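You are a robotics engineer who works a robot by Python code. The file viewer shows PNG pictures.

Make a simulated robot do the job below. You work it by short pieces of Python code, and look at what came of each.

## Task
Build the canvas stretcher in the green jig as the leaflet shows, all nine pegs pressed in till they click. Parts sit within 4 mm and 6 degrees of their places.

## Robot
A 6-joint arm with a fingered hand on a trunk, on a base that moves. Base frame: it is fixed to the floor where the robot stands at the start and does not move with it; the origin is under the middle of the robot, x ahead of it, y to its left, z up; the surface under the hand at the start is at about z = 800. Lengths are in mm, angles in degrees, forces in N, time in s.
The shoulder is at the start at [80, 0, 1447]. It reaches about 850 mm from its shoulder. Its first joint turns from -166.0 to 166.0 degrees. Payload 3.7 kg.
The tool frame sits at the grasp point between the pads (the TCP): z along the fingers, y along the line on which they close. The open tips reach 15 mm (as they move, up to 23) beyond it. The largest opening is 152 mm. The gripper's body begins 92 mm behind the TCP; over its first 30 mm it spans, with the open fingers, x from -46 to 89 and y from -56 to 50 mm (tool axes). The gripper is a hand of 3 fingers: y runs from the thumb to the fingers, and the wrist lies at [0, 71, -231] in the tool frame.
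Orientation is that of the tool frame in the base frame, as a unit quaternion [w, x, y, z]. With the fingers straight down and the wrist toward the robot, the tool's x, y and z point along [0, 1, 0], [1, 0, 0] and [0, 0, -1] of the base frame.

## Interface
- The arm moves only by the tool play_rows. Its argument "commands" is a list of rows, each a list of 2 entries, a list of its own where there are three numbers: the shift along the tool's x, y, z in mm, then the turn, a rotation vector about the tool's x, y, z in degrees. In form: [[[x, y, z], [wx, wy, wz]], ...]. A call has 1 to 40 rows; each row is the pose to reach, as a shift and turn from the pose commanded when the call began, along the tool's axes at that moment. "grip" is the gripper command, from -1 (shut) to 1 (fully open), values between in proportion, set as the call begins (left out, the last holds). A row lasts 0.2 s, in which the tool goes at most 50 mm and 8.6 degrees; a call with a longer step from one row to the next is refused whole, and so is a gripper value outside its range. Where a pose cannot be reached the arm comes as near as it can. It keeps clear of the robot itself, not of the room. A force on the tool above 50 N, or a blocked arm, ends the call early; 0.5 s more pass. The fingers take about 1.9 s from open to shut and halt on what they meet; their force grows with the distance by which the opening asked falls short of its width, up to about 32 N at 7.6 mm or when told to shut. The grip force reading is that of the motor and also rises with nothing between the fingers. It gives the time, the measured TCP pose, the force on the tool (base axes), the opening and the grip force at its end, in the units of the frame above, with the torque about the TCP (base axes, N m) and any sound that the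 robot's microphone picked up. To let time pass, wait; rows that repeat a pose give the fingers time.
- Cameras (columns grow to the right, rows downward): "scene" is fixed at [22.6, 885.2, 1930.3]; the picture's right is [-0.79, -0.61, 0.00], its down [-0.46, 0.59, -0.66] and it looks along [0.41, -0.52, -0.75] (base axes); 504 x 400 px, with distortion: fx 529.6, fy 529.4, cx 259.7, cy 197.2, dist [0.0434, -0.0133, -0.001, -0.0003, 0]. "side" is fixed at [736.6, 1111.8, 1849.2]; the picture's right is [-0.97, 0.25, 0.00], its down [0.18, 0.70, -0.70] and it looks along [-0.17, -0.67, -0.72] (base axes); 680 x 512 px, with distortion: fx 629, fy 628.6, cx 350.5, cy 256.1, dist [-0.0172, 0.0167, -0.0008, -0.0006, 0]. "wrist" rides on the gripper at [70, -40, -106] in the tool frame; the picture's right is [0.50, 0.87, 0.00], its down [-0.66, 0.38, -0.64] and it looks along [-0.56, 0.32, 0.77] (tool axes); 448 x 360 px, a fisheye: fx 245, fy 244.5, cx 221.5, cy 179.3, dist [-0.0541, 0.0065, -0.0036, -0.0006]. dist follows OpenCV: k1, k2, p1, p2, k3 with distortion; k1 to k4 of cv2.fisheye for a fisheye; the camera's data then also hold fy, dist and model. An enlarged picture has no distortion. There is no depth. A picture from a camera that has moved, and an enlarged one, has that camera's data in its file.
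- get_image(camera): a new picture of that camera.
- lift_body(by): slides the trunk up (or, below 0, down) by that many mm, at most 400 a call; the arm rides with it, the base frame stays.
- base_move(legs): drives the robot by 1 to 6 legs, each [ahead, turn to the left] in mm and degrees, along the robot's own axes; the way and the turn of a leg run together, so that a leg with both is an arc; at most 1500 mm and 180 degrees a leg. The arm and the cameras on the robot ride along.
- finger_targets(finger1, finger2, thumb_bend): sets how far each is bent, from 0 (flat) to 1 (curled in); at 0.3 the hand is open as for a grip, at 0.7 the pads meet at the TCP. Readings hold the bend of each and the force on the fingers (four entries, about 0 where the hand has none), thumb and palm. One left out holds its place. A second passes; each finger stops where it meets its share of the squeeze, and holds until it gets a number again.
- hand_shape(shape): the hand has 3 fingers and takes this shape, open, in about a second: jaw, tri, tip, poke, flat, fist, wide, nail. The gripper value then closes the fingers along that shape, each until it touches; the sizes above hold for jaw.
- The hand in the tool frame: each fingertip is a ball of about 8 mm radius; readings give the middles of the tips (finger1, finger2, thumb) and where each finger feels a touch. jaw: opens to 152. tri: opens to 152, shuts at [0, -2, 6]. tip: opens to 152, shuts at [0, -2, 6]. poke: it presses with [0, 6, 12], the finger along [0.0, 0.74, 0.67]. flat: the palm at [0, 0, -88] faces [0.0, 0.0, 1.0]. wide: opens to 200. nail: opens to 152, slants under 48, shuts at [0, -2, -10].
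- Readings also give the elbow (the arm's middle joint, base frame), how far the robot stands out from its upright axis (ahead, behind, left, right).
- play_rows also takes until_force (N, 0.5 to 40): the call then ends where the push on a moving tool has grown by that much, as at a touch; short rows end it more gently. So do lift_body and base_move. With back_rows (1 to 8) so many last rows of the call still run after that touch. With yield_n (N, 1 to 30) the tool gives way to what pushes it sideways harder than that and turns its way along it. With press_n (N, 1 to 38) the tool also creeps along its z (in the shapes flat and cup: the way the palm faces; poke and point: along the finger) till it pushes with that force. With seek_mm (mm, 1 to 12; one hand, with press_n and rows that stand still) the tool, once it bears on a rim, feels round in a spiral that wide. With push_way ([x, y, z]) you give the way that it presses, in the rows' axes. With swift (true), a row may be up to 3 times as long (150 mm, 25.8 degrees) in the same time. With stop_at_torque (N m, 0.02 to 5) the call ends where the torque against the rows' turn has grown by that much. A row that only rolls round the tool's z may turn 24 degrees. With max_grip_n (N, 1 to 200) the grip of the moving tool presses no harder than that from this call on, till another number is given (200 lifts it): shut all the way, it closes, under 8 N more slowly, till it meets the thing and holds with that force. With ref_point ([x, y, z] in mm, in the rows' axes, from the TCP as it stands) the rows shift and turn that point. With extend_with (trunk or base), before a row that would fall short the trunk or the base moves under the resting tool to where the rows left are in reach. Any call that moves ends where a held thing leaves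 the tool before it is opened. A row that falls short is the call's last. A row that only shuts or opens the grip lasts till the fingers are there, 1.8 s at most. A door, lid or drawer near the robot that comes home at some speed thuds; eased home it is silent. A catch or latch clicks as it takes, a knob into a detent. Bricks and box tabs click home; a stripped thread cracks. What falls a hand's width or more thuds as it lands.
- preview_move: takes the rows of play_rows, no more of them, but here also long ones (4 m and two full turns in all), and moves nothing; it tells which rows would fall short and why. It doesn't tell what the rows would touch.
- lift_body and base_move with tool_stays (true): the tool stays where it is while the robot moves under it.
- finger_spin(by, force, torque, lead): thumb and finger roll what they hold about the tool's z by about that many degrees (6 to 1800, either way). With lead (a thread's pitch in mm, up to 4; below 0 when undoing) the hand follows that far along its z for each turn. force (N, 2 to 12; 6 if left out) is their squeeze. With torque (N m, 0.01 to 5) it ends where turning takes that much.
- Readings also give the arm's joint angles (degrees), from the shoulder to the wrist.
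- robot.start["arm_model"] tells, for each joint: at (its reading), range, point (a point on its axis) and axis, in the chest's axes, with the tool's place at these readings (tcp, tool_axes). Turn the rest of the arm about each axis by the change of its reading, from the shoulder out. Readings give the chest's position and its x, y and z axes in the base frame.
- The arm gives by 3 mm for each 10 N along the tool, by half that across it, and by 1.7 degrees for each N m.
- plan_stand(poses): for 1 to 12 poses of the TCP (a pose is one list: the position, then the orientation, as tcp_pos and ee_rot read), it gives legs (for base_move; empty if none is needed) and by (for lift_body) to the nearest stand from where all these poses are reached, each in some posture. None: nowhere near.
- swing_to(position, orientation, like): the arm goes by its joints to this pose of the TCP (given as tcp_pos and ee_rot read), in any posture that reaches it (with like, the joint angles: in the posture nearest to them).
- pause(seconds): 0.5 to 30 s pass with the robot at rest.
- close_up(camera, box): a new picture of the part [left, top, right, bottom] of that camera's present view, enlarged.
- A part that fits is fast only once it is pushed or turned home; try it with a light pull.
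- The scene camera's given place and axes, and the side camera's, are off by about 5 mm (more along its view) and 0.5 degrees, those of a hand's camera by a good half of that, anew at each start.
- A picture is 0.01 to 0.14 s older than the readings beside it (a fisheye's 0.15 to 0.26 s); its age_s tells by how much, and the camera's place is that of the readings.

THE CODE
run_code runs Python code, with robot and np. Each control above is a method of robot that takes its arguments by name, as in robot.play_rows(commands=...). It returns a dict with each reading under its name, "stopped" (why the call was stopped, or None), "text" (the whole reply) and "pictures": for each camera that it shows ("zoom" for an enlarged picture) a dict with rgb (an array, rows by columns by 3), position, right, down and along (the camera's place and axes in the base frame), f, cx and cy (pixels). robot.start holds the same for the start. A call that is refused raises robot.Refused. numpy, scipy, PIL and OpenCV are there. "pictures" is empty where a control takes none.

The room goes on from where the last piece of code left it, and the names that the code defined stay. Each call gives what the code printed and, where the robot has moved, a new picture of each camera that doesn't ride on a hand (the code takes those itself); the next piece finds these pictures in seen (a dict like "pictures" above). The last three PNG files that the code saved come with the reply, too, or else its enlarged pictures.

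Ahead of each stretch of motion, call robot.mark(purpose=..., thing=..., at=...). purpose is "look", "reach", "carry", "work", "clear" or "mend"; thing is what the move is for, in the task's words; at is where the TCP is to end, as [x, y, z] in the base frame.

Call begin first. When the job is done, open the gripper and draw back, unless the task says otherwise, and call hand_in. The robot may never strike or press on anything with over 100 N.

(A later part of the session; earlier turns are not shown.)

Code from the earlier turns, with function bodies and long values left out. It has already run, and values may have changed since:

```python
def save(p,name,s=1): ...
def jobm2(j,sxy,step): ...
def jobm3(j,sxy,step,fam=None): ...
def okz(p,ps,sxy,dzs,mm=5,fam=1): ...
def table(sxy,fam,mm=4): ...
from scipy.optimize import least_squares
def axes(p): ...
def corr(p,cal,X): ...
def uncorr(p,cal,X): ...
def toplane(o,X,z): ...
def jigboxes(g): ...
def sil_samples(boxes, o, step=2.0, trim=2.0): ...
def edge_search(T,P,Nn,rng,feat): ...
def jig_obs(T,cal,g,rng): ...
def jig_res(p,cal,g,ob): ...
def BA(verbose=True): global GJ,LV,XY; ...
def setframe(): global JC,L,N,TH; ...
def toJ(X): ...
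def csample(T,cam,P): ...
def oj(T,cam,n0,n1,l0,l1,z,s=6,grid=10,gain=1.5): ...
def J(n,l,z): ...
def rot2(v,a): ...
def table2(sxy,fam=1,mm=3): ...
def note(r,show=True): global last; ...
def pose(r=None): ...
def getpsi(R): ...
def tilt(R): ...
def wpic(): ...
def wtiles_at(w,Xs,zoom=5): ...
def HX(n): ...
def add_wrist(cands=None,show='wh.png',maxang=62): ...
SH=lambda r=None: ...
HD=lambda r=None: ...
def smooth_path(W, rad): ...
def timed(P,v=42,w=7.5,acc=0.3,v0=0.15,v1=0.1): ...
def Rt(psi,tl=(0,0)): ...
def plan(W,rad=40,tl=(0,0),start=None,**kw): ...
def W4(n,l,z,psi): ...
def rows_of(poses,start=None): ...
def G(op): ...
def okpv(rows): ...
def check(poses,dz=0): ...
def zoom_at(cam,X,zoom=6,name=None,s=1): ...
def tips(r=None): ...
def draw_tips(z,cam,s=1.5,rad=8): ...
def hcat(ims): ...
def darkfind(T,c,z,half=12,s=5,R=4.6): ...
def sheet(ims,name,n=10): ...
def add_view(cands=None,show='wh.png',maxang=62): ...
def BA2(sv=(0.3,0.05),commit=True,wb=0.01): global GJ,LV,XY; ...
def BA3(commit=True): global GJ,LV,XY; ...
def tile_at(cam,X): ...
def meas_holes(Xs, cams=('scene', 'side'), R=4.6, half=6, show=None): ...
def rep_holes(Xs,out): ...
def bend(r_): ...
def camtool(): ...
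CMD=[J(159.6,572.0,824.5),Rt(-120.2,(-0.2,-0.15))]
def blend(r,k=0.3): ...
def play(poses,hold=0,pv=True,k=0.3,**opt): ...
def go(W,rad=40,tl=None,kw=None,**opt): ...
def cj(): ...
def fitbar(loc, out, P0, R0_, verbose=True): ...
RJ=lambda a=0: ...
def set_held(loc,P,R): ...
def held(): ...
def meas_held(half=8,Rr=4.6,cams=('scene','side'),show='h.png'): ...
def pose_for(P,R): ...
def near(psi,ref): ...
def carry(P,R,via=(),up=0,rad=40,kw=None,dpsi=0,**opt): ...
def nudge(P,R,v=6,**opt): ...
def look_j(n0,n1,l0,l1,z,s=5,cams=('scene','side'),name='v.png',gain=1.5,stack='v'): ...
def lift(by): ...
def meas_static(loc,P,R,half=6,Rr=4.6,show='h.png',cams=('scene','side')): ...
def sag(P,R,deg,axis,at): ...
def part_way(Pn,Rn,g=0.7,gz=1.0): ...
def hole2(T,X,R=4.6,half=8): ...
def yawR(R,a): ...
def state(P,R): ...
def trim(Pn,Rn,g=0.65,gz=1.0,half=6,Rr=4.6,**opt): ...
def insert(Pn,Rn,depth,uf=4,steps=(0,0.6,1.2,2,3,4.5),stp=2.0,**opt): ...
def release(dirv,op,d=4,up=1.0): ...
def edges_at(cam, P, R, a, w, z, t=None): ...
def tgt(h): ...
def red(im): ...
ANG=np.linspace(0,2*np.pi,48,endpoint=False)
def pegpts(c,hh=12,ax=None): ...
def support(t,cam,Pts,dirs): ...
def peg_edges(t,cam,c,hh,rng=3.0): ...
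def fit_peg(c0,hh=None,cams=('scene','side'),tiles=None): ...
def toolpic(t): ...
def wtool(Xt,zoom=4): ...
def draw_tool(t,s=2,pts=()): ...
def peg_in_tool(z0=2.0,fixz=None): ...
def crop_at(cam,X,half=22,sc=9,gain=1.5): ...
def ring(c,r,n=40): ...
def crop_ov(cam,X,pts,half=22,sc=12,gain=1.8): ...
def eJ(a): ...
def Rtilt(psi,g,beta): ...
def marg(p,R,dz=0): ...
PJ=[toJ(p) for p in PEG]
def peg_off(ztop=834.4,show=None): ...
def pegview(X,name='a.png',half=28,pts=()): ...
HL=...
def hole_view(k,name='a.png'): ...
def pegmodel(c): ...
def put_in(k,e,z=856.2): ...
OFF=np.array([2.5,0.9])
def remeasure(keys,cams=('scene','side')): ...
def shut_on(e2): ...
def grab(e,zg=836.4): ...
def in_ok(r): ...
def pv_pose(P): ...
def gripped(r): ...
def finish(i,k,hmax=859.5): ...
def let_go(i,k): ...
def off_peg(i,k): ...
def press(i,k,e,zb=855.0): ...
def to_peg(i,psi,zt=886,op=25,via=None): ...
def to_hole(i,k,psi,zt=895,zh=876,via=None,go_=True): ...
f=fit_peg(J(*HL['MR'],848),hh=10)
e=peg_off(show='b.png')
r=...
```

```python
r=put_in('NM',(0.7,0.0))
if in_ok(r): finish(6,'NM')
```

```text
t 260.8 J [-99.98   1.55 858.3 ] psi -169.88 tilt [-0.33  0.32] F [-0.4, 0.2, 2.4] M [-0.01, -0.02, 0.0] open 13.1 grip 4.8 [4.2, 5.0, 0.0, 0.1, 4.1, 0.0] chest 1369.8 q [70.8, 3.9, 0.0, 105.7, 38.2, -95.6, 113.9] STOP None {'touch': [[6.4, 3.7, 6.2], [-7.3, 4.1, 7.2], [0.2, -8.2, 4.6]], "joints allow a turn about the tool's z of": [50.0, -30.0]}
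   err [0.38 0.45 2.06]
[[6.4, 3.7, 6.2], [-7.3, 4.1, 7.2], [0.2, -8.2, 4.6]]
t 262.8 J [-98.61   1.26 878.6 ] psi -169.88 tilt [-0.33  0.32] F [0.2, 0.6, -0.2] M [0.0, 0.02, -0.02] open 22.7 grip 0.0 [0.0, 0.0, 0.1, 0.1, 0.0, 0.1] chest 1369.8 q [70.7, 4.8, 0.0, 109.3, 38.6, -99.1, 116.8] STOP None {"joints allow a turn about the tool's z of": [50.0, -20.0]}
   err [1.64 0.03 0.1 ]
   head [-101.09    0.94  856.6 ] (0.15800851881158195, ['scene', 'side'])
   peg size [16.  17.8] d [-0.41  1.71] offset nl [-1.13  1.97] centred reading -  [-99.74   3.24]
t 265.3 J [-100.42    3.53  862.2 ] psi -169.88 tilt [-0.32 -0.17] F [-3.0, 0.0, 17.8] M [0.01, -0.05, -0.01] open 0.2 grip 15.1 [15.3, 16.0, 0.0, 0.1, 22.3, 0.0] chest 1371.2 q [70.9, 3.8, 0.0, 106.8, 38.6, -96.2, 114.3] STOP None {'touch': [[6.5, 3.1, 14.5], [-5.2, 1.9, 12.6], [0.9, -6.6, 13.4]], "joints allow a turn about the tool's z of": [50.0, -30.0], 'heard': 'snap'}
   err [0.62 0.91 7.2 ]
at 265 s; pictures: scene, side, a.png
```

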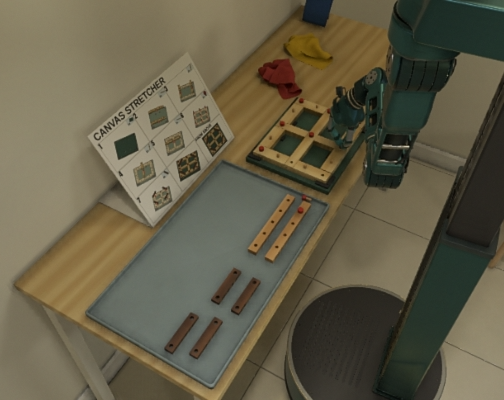

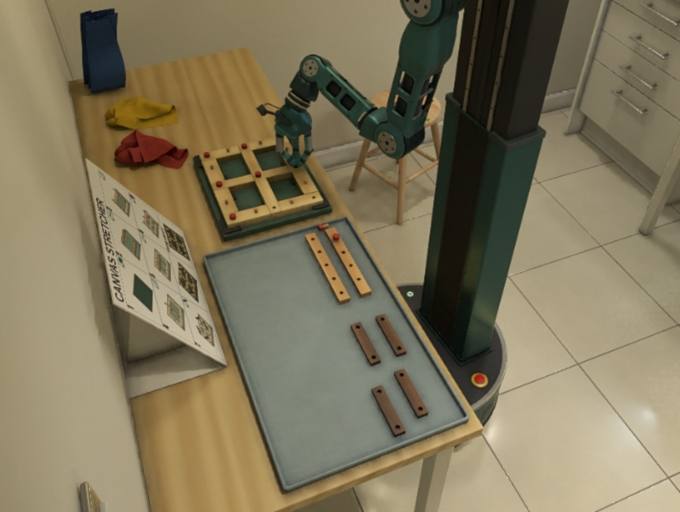

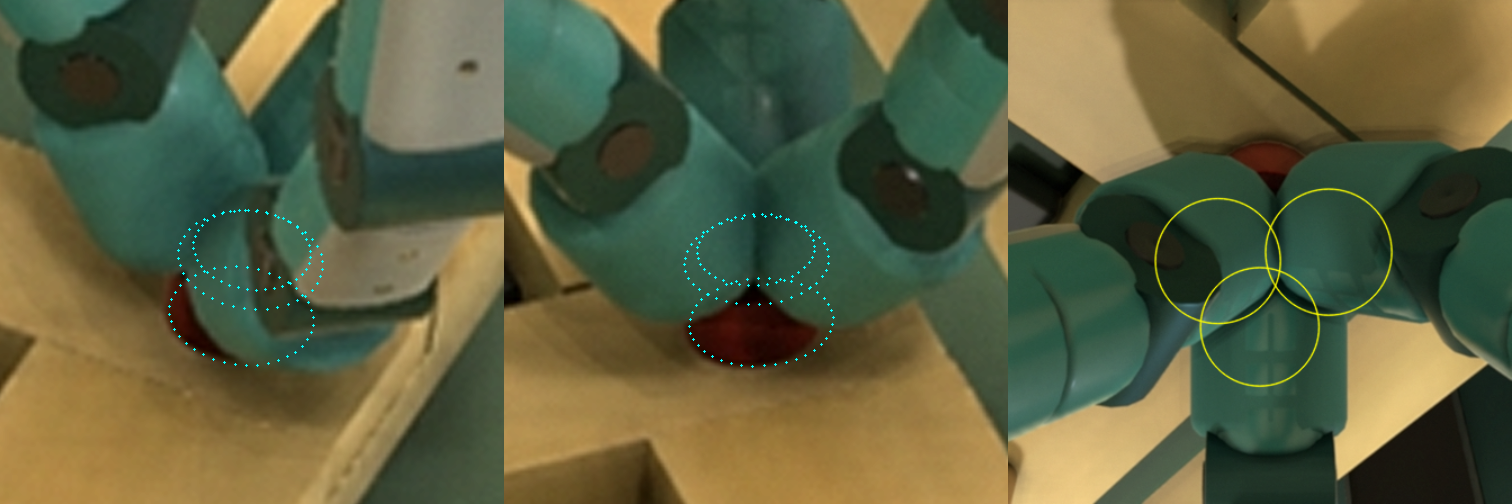

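```python
off_peg(6,'NM')
r=to_peg(5,-117,via=(-75,170,-143))
for k in ('NM','NR','MM'):
    f=fit_peg(J(*HL[k],848),hh=10)
    if f: print(k,toJ(f[0]).round(2),f[2:])
e=peg_off(show='b.png')
remeasure(['ML','NL'],('side',))
print(to_hole(5,'NL',-160,via=None,go_=False))
```

```text
t 266.4 J [-99.16   3.86 879.3 ] psi -169.88 tilt [0.08 0.24] F [-0.4, 0.5, 0.2] M [-0.01, 0.03, 0.0] open 0.2 grip 23.2 [0.0, 0.1, 0.1, 0.1, 0.0, 0.0] chest 1371.5 q [70.8, 4.5, 0.0, 109.9, 38.8, -99.5, 117.1] STOP None {"joints allow a turn about the tool's z of": [50.0, -20.0]}
   err [ 1.88  1.25 -0.7 ]
11 [14.8, 13.7, 12.3, 11.2, 10.8, 10.8, 11.0, 11.1, 12.1, 15.0, 16.7]
t 269.0 J [-101.73  279.3   853.2 ] psi -117.08 tilt [-0.1  -0.33] F [0.1, 0.5, -0.1] M [0.03, -0.01, 0.01] open 25.7 grip 0.1 [0.1, 0.0, 0.0, 0.1, 0.0, 0.0] chest 1371.3 q [25.4, -19.5, 0.0, 127.1, 40.1, -98.3, 107.2] STOP None {"joints allow a turn about the tool's z of": [0.0, -20.0]}
   err [-0.11  0.8   1.2 ]
NM [-102.12   -1.51  846.49] (0.1245814330561133, ['side'])
NR [-101.54 -130.68  848.49] (0.11745325165231096, ['scene', 'side'])
MM [-5.3000e-01 -3.8700e+00  8.4443e+02] (0.0957280187224349, ['side'])
   peg size [15.6 17.4] d [ 1.   -1.26] offset nl [ 1.69 -0.91] centred reading -  [-100.04  278.39]
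ML (0.09, 132.8) {'side': [0.33, 132.79]}
NL (-101.53, 134.66) {}
9 [14.3, 11.2, 10.5, 10.8, 11.4, 12.4, 13.7, 16.0, 18.0]
True
at 269 s; pictures: scene, side, b.png
```

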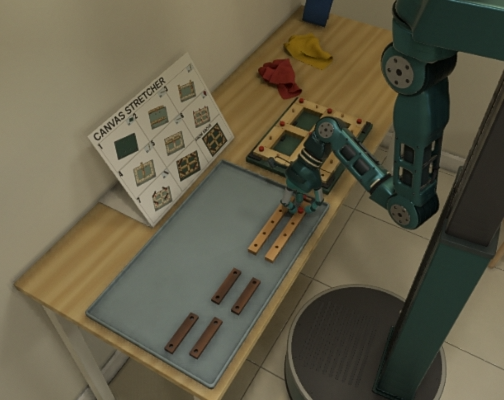

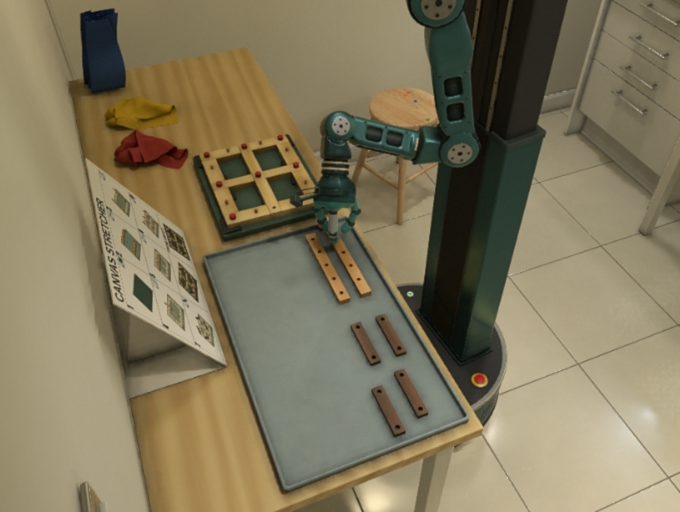

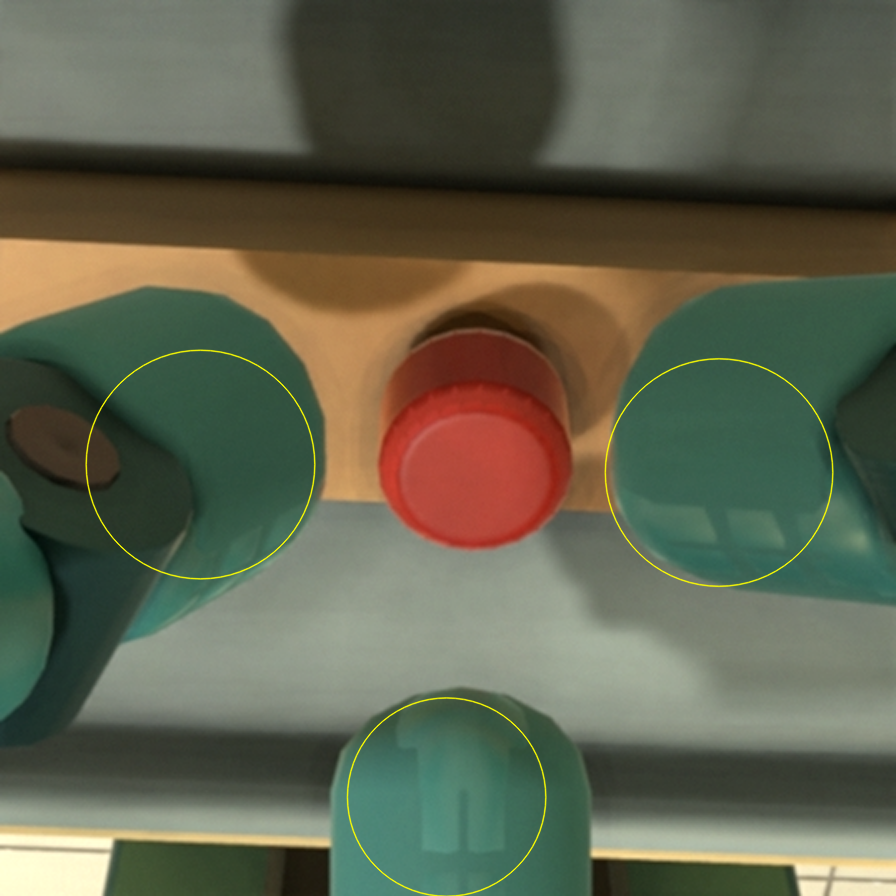

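```python
r=grab(e*0.7,zg=836.8)
if gripped(r):
    r=to_hole(5,'NL',-160)
    t=hole_view('NL')
else: pegview(J(*PJ[5][:2],832))
```

```text
t 269.8 J [-100.43  279.93  836.9 ] psi -117.08 tilt [-0.1  -0.33] F [0.5, -0.2, 1.1] M [-0.02, 0.02, -0.01] open 25.7 grip 0.0 [0.0, 0.0, 0.1, 0.0, 0.1, 0.0] chest 1371.3 q [25.4, -19.7, 0.0, 123.7, 39.8, -95.5, 105.0] STOP None {"joints allow a turn about the tool's z of": [0.0, -30.0]}
   err [0.04 1.83 0.52]
   peg size [15.8 17.5] d [0.6 1.5] offset nl [-1.93 -0.7 ] centred reading -  [-102.36  279.23]
t 271.1 J [-103.77  279.18  836.8 ] psi -117.08 tilt [-0.1  -0.33] F [-0.4, -0.2, 0.2] M [0.03, 0.03, -0.02] open 12.1 grip 5.8 [4.4, 4.9, 0.0, 0.0, 4.0, 0.0] chest 1371.3 q [25.7, -20.1, 0.0, 123.9, 39.9, -95.5, 104.6] STOP None {'mean force': [0.11, 0.09, 0.34], 'touch': [[8.1, 5.4, 5.9], [-5.9, 2.7, 6.1], [0.9, -7.6, 6.3]], "joints allow a turn about the tool's z of": [0.0, -30.0]}
   err [-1.96  1.02  0.26]
[[12.7, 7.9, 6.1], [-11.3, 7.0, 5.8], [0.3, -14.0, 6.7]] [[8.1, 5.4, 5.9], [-5.9, 2.7, 6.1], [0.9, -7.6, 6.3]]
10 [17.3, 13.4, 10.7, 10.6, 11.0, 11.6, 12.6, 14.0, 16.2, 18.0]
t 273.6 J [-100.38  132.54  874.9 ] psi -159.55 tilt [0.07 0.09] F [-0.1, 0.2, 0.2] M [0.0, 0.03, -0.01] open 12.2 grip 5.0 [4.4, 4.6, 0.1, 0.0, 4.0, 0.0] chest 1371.3 q [56.6, -11.9, 0.0, 126.2, 37.6, -97.1, 119.9] STOP None {'touch': [[8.1, 4.6, 6.1], [-5.4, 2.8, 5.2], [0.5, -8.4, 5.9]], "joints allow a turn about the tool's z of": [40.0, -20.0]}
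   err [ 0.15 -2.42 -1.1 ]
[[8.1, 4.6, 6.1], [-5.4, 2.8, 5.2], [0.5, -8.4, 5.9]]
at 274 s; pictures: scene, side, a.png
```

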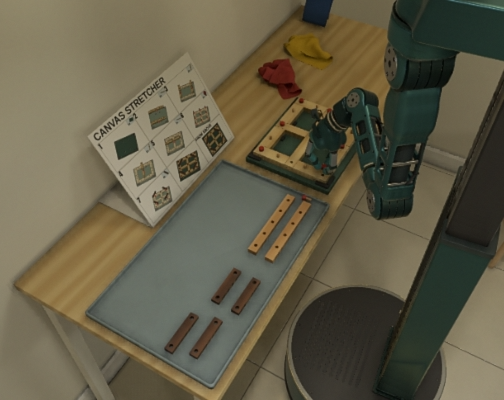

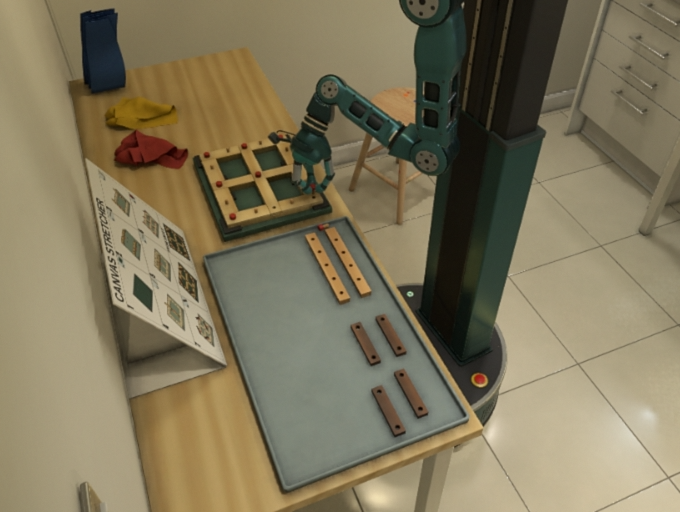

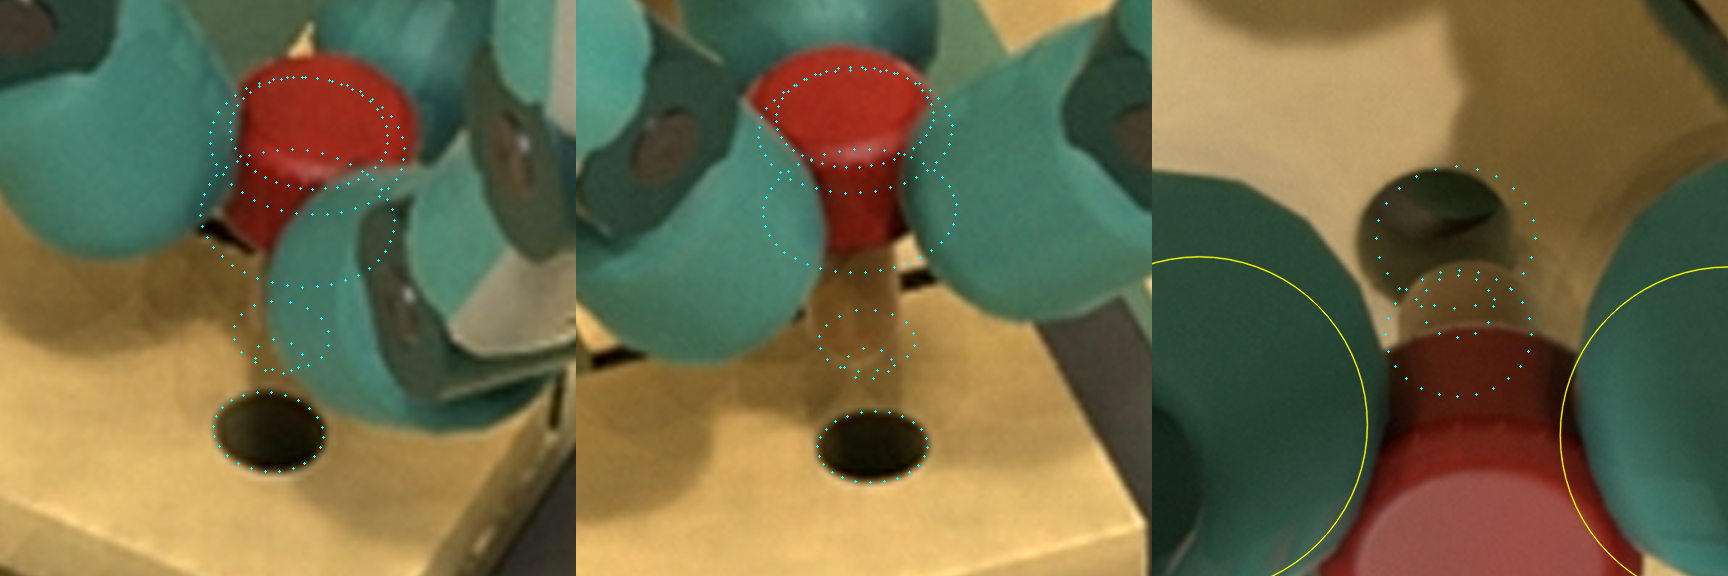

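```python
c=cj();dz=0.5*(CMD[0][2]-pose()[0][2]);R=CMD[1].copy()
P=[(J(c[0]+0.2,c[1]+dl,z+dz),R) for dl,z in ((1.6,872),(2.2,868),(2.2,864),(1.8,861),(0.8,859.5),(0.3,858),(0.3,856.2))]
r=play(P,until_force=5);print(r.get('touch'));h=HL['NL']
pegview(J(h[0],h[1],848),pts=np.vstack([pegmodel(J(h[0],h[1],pose()[0][2]-1.5))[:120]]))
```

```text
t 275.5 J [-98.91 135.16 855.9 ] psi -159.55 tilt [-0.09  0.07] F [0.0, -0.2, 2.9] M [-0.01, -0.01, 0.01] open 12.2 grip 5.1 [4.7, 4.6, 0.1, 0.0, 4.3, 0.0] chest 1371.3 q [56.2, -13.1, 0.0, 122.9, 37.2, -93.3, 117.4] STOP None {'touch': [[8.3, 4.3, 5.6], [-6.5, 2.9, 6.2], [1.3, -8.3, 5.4]], "joints allow a turn about the tool's z of": [50.0, -30.0]}
   err [ 1.38  0.63 -0.69]
[[8.3, 4.3, 5.6], [-6.5, 2.9, 6.2], [1.3, -8.3, 5.4]]
at 276 s; pictures: scene, side, a.png
```

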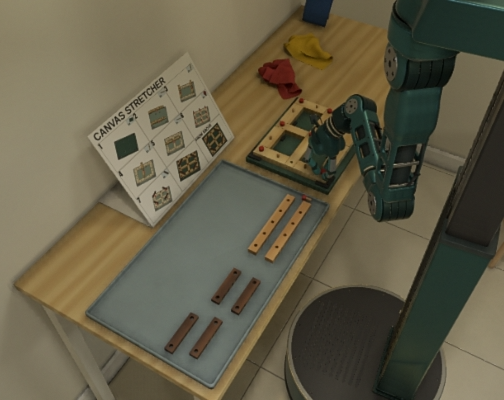

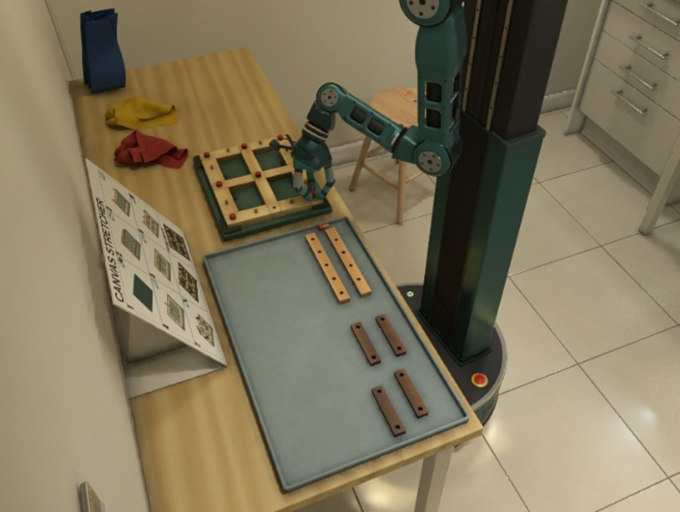

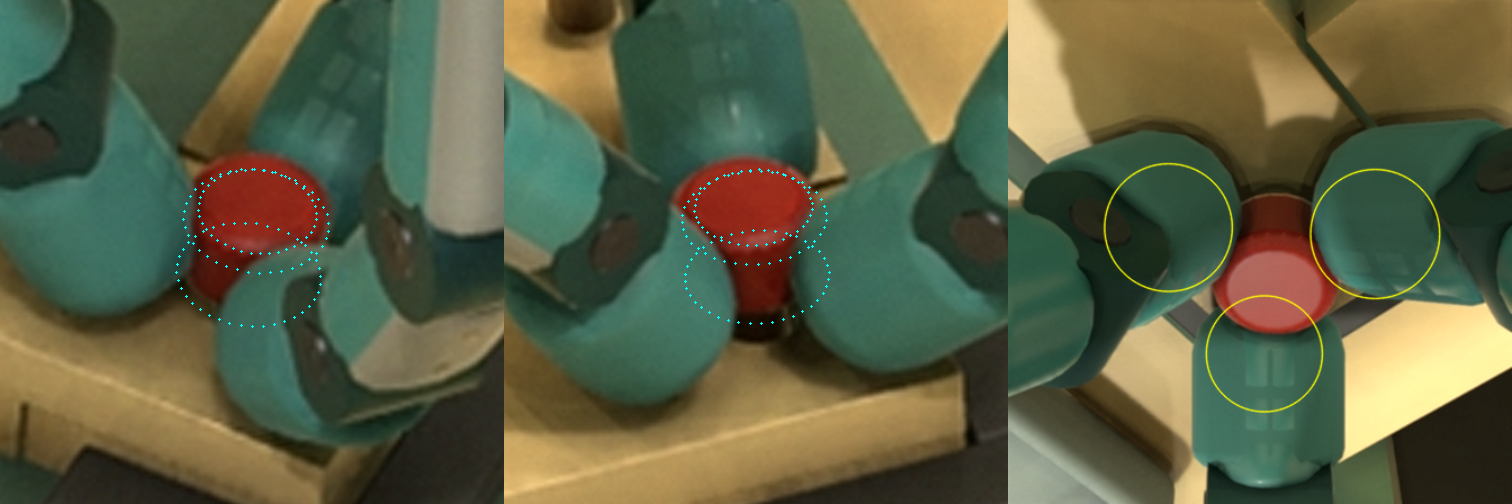

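```python
HL['NL']=(-101.2,133.8)
finish(5,'NL')
```

```text
t 277.6 J [-99.57 134.75 878.6 ] psi -159.61 tilt [0. 0.] F [0.5, -0.1, 1.1] M [0.01, -0.02, 0.02] open 22.0 grip 0.1 [0.1, 0.0, 0.0, 0.0, 0.0, 0.1] chest 1371.3 q [56.3, -12.1, 0.0, 127.0, 37.6, -97.4, 120.4] STOP None {"joints allow a turn about the tool's z of": [40.0, -20.0]}
   err [0.3  0.03 0.1 ]
   head [-101.06  132.94  855.02] (0.16703650308318396, ['scene', 'side'])
   peg size [15.9 17.9] d [ 0.36 -0.1 ] offset nl [-0.12 -0.36] centred reading -  [-99.69 134.39]
t 280.6 J [-99.53 132.83 864.6 ] psi -159.61 tilt [-0.2  -0.43] F [-1.8, 0.7, 21.8] M [0.04, -0.02, -0.02] open 0.1 grip 32.4 [0.0, 0.0, 0.0, 0.1, 0.0, 0.1] chest 1371.5 q [56.7, -12.7, 0.0, 124.0, 37.7, -94.4, 117.8] STOP None {"joints allow a turn about the tool's z of": [50.0, -30.0], 'heard': 'snap'}
   err [ 0.42 -1.64  9.6 ]
at 281 s; pictures: scene, side, a.png
```

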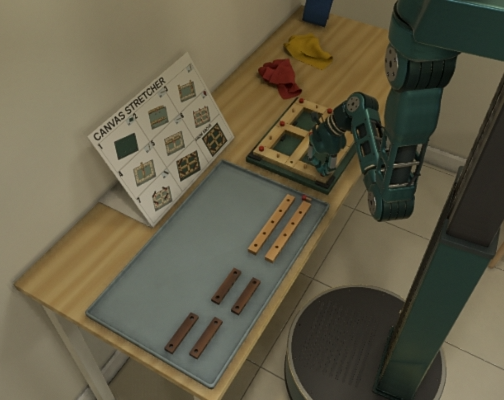

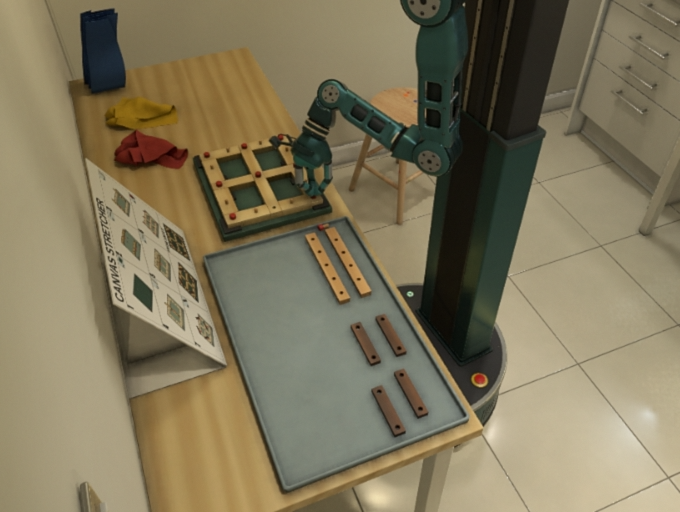

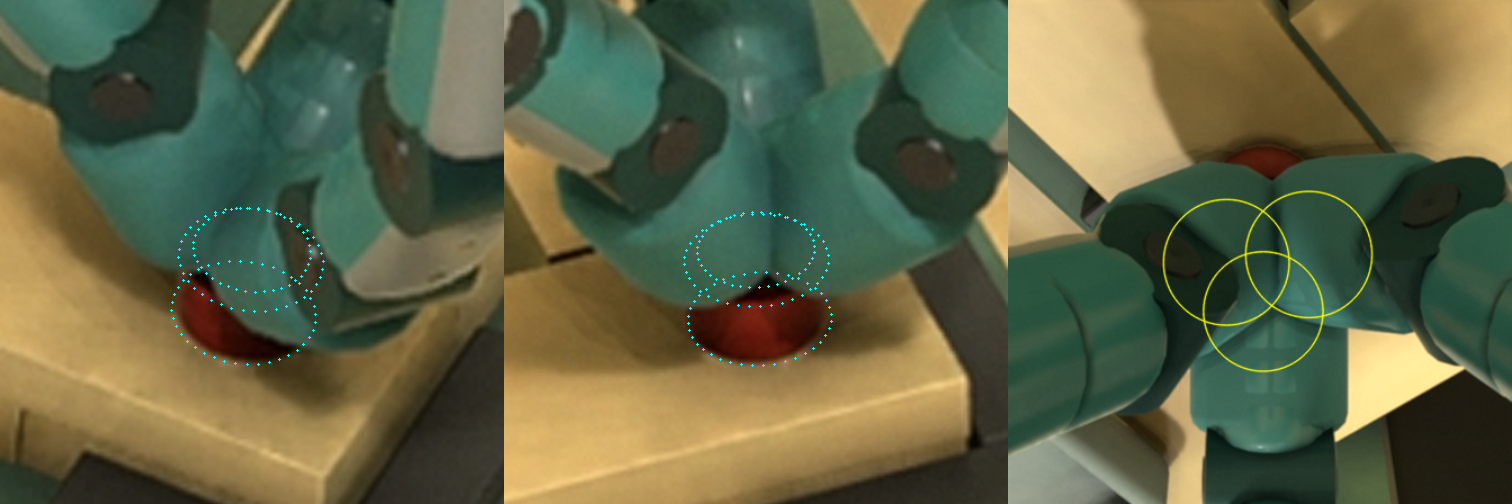

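```python
off_peg(5,'NL')
X=J(-92,219,813)
save(hcat([crop_ov(cam,X,[],half=40,sc=11,gain=1.6) for cam in ('scene','side')]),'a.png')
look_j(-215,-130,180,290,812,s=6,name='c.png',stack='h')
```

```text
t 281.7 J [-100.31  133.03  880.5 ] psi -159.45 tilt [0. 0.] F [-0.1, 0.3, 0.8] M [-0.01, 0.01, 0.04] open 0.1 grip 31.8 [0.1, 0.0, 0.0, 0.1, 0.0, 0.2] chest 1371.8 q [56.6, -11.9, 0.0, 127.3, 37.7, -98.0, 120.5] STOP None {"joints allow a turn about the tool's z of": [40.0, -20.0]}
   err [-0.35 -1.43  0.5 ]
at 282 s; pictures: scene, side, a.png, c.png
```

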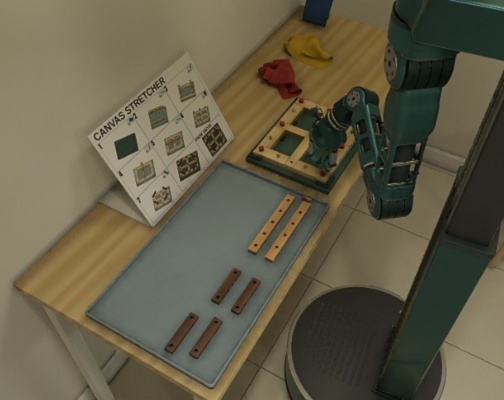

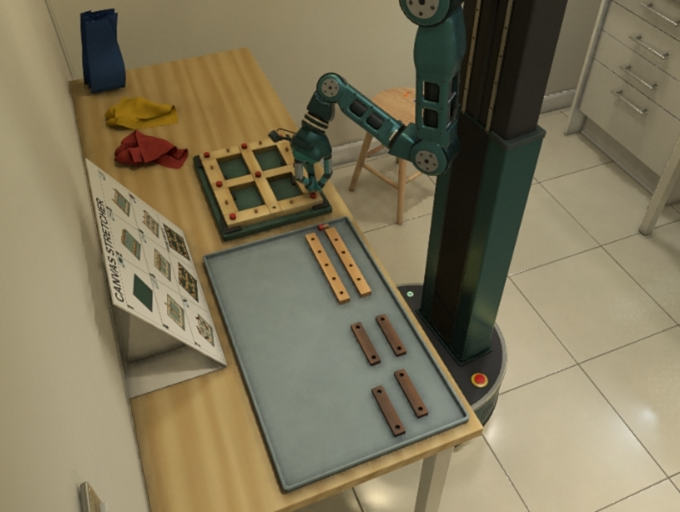

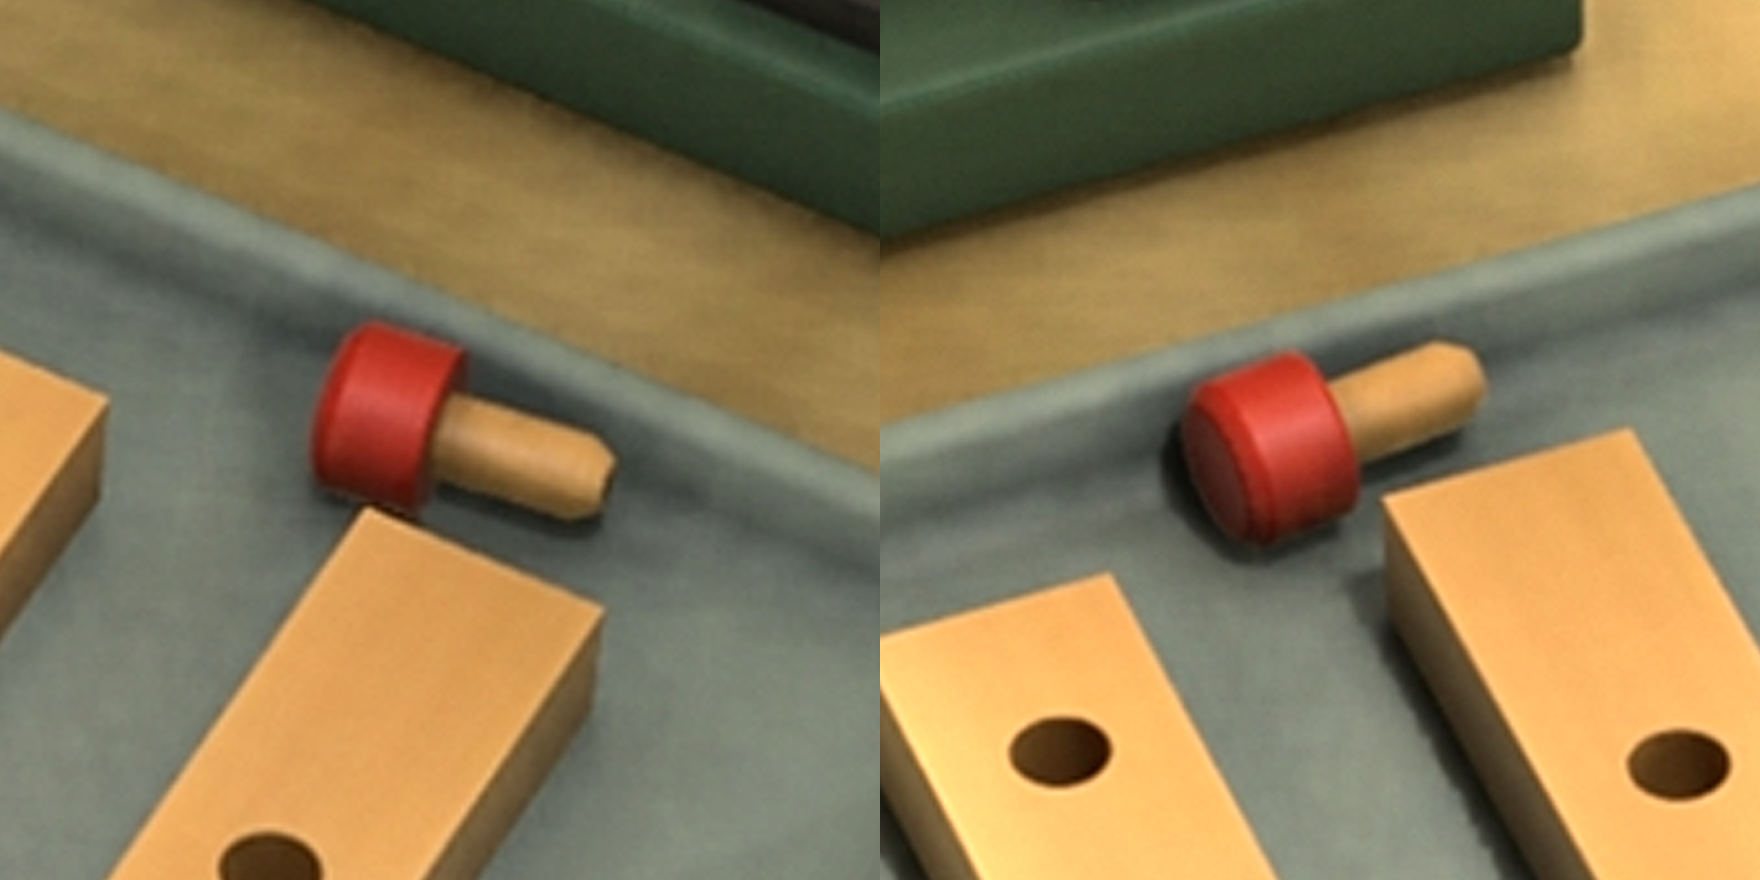

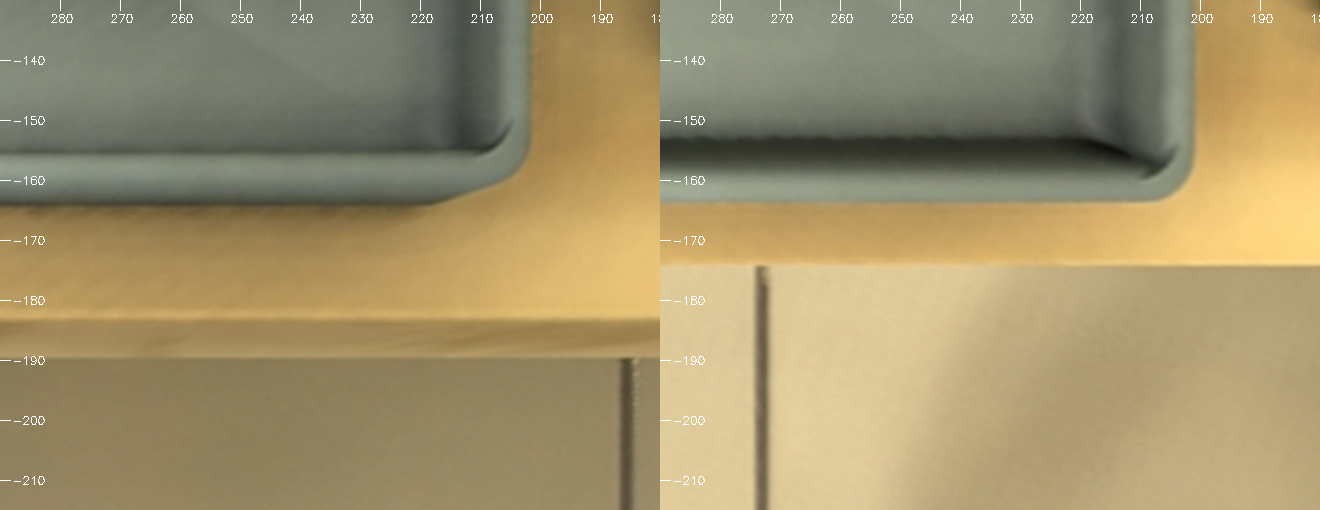

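```python
def lying_pts(H,ax,parts='all'):
    # H head centre, ax unit vector toward the shaft tip
    ax=ax/np.linalg.norm(ax);a=np.cross(ax,[0.3,0.2,1]);a/=np.linalg.norm(a);b=np.cross(ax,a)
    def rg(s,r,n): t=np.linspace(0,2*np.pi,n,endpoint=False);return H+ax*s+r*(np.cos(t)[:,None]*a+np.sin(t)[:,None]*b)
    head=[rg(-5.25,6.5,48),rg(-3.75,8,48),rg(4.5,8,48),rg(5.25,7.3,48)]
    return np.vstack(head if parts=='head' else head+[rg(18.5,4,24),rg(21.5,2.2,12)])
def axJ(phi,inc): return eJ(phi)*np.cos(np.radians(inc))-np.array([0,0,1.])*np.sin(np.radians(inc))
def fit_lying(H0,phi,inc,cams=('scene','side'),fixz=None):
    E={};dirs=np.c_[np.cos(ANG),np.sin(ANG)]
    for cam in cams:
        t=tile_at(cam,H0);e=peg_edges(t,cam,H0+[0,0,5],10)
        if e: E[cam]=(t,e)
    def f(x):
        P=lying_pts(H0+x[:3],axJ(x[3],x[4]),'head')
        return np.r_[np.concatenate([(support(t,cam,P,e[0])[0]-e[1])/e[2]+x[5] for cam,(t,e) in E.items()]),x[:3]*0.01,x[5],0 if fixz is None else (H0[2]+x[2]-fixz)*5]
    s=least_squares(f,[0,0,0,phi,inc,0],loss='cauchy',f_scale=0.2)
    return H0+s.x[:3],s.x[3],s.x[4],float(np.median(abs(s.fun))),list(E)
Hf=fit_lying(J(-87.5,219,813.4),-173,0);print(toJ(Hf[0]).round(2),Hf[1:])
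save(hcat([crop_ov(cam,Hf[0],lying_pts(Hf[0],axJ(Hf[1],Hf[2])),half=30,sc=12,gain=1.4) for cam in ('scene','side')]),'a.png')
for loc in ((0,262),(20,258),(50,258)):
    print(loc,[(psi,check([(J(*loc,822),Rt(psi))])[0]) for psi in (-185,-180,-173,-165,-158,-150)])
for phi in (-190,-180,-170):
    o=[]
    for b in (0,15,30,45,55,62,68,74):
        m,q=marg(J(0,133,862),Rtilt(phi,0,b));o.append('%d:%d[%d %d %d %d %d %d]'%(b,m,q[0],q[1],q[3],q[4],q[5],q[6]))
    print(phi,' '.join(o))
    P=[(J(-20,140,900),Rt(-160))]+[(J(0,133,890),Rtilt(phi,0,b)) for b in (0,20,40,55,68)]+[(J(-8,133,850),Rtilt(phi,0,68))]
    print(pv_pose(P)[1][:300])
```

```text
[-86.96 219.68 814.13] (np.float64(-171.96838016836054), np.float64(2.3079149924275484), 0.09084877209275344, ['scene', 'side'])
(0, 262) [(-185, -4.4), (-180, -4.4), (-173, 5.5), (-165, 16.3), (-158, 25.2), (-150, 34.5)]
(20, 258) [(-185, -5.2), (-180, -3.7), (-173, 5.9), (-165, 16.6), (-158, 25.3), (-150, 34.5)]
(50, 258) [(-185, -4.9), (-180, -4.2), (-173, 5.3), (-165, 15.8), (-158, 24.4), (-150, 33.6)]
-190 0:10[35 -4 115 12 -73 161] 15:20[40 -13 119 24 -55 151] 30:30[47 -21 115 50 -38 125] 45:30[54 -25 106 92 -38 82] 55:40[59 -24 97 113 -48 61] 62:40[61 -23 89 123 -56 51] 68:33[62 -21 82 130 -65 44] 74:27[63 -18 73 136 -73 38]
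every row is in reach
fingertips at the last pose, as now bent (base frame): [[619.0, -59.0, 844.0], [620.0, -49.0, 844.0], [622.0, -54.0, 851.0]]
-180 0:21[37 -3 114 20 -76 150] 15:29[45 -11 117 35 -62 136] 30:33[54 -18 113 60 -53 112] 45:42[63 -20 104 88 -57 85] 55:46[68 -19 94 102 -65 70] 62:42[71 -18 86 111 -72 62] 68:36[72 -16 78 117 -78 56] 74:29[72 -13 69 122 -85 50]
every row is in reach
fingertips at the last pose, as now bent (base frame): [[620.0, -58.0, 844.0], [619.0, -48.0, 844.0], [622.0, -53.0, 851.0]]
-170 0:32[39 -1 113 26 -81 139] 15:32[49 -9 114 43 -71 125] 30:36[59 -13 110 65 -67 106] 45:42[68 -15 100 86 -72 86] 55:36[73 -14 90 98 -78 75] 62:30[75 -12 82 105 -84 67] 68:25[76 -9 73 110 -89 62] 74:19[76 -6 64 115 -95 56]
every row is in reach
fingertips at the last pose, as now bent (base frame): [[621.0, -57.0, 844.0], [618.0, -48.0, 844.0], [622.0, -52.0, 851.0]]
at 282 s; pictures: scene, side, a.png
```

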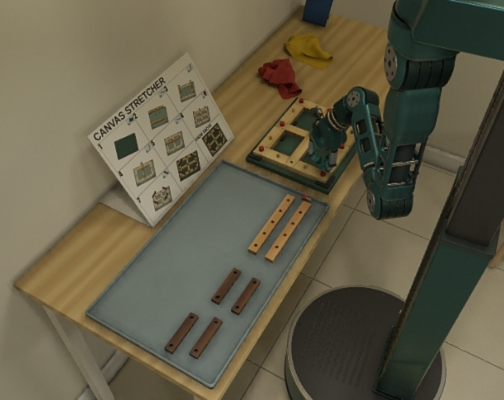

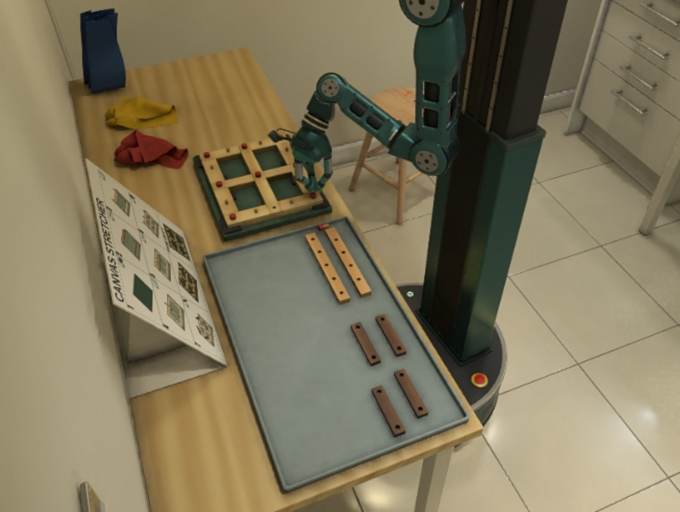

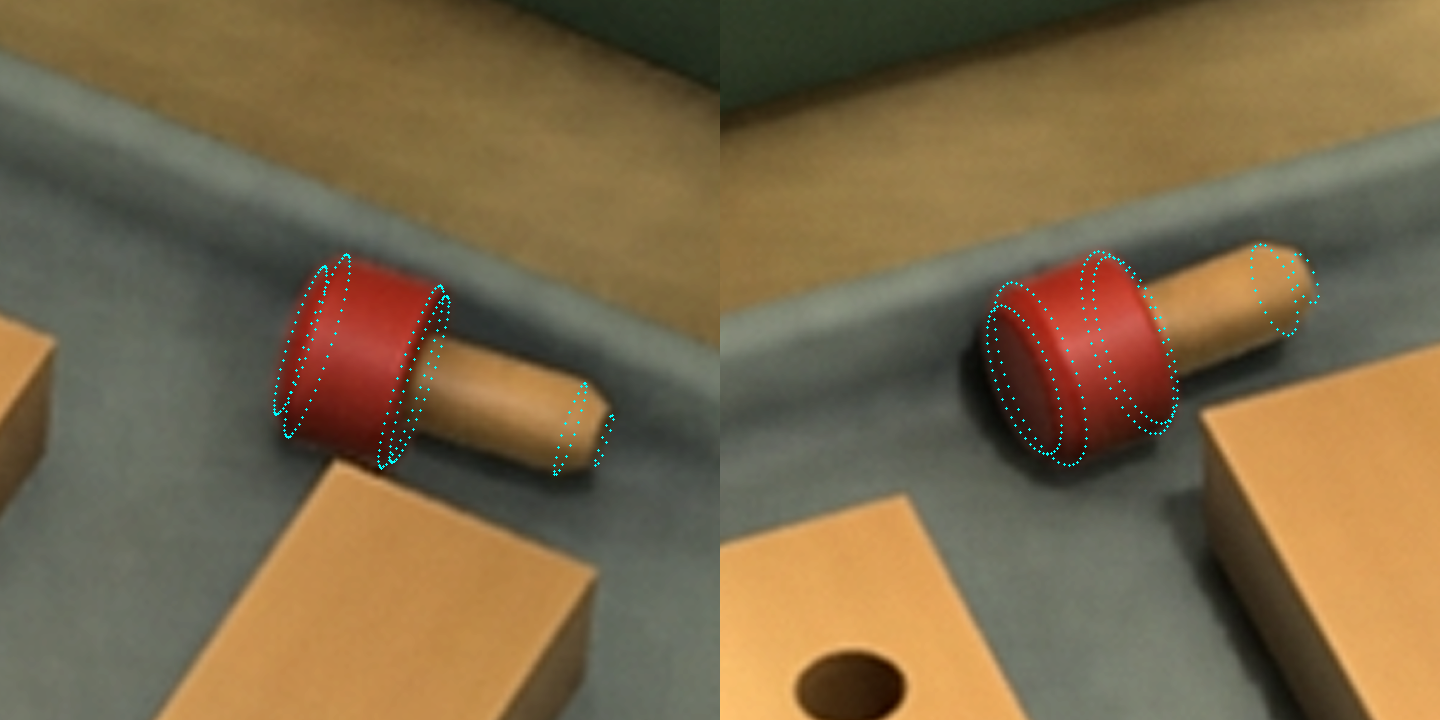

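```python
Hc=toJ(Hf[0]);c=cj();psi=near(-155,c[3])
q=Hc[:2]+[1.8,0.8]
robot.mark(purpose='mend',thing='fallen red peg',at=J(q[0],q[1],833.5).round(1).tolist())
W=[W4(q[0],q[1],876,psi),W4(q[0],q[1],843,psi)]
rows,poses=plan(W,25,(0,0),start=tuple(CMD));print(check(poses))
r=go(W,rad=25,tl=(0,0),grip=G(16))
def lying_in_tool(Hw,phi,inc,name='b.png'):
    p,R=pose();Ht=R.T@(Hw-p);a=R.T@axJ(phi,inc)
    t=wtool(Ht);dirs=np.c_[np.cos(ANG),np.sin(ANG)]
    im=draw_tool(t,2,lying_pts(Ht,a));save(im,name);return Ht
print(lying_in_tool(Hf[0],Hf[1],Hf[2]))
save(hcat([crop_ov(cam,Hf[0]+[0,0,10],np.vstack([ring(x,1,8) for x in tips()]),half=36,sc=10,gain=1.6) for cam in ('scene','side')]),'a.png')
print(np.array([toJ(t) for t in tips()]).round(1))
```

```text
[18.2, 17.6, 16.0, 16.7, 19.8, 21.5]
t 283.2 J [-84.11 220.44 841.1 ] psi -155.34 tilt [0. 0.] F [-0.5, -0.9, 0.0] M [0.04, 0.03, 0.0] open 16.0 grip 0.0 [0.0, 0.1, 0.1, 0.0, 0.0, 0.0] chest 1371.8 q [34.7, -20.2, 0.0, 124.9, 31.5, -79.8, 128.1] STOP None {"joints allow a turn about the tool's z of": [10.0, -50.0]}
   err [ 1.05 -0.05 -1.9 ]
[-0.50122551  2.90038215 26.97497549]
[[-85.2 204.  834.9]
 [-97.5 230.  835.7]
 [-70.  226.7 835. ]]
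at 283 s; pictures: scene, side, b.png, a.png
```

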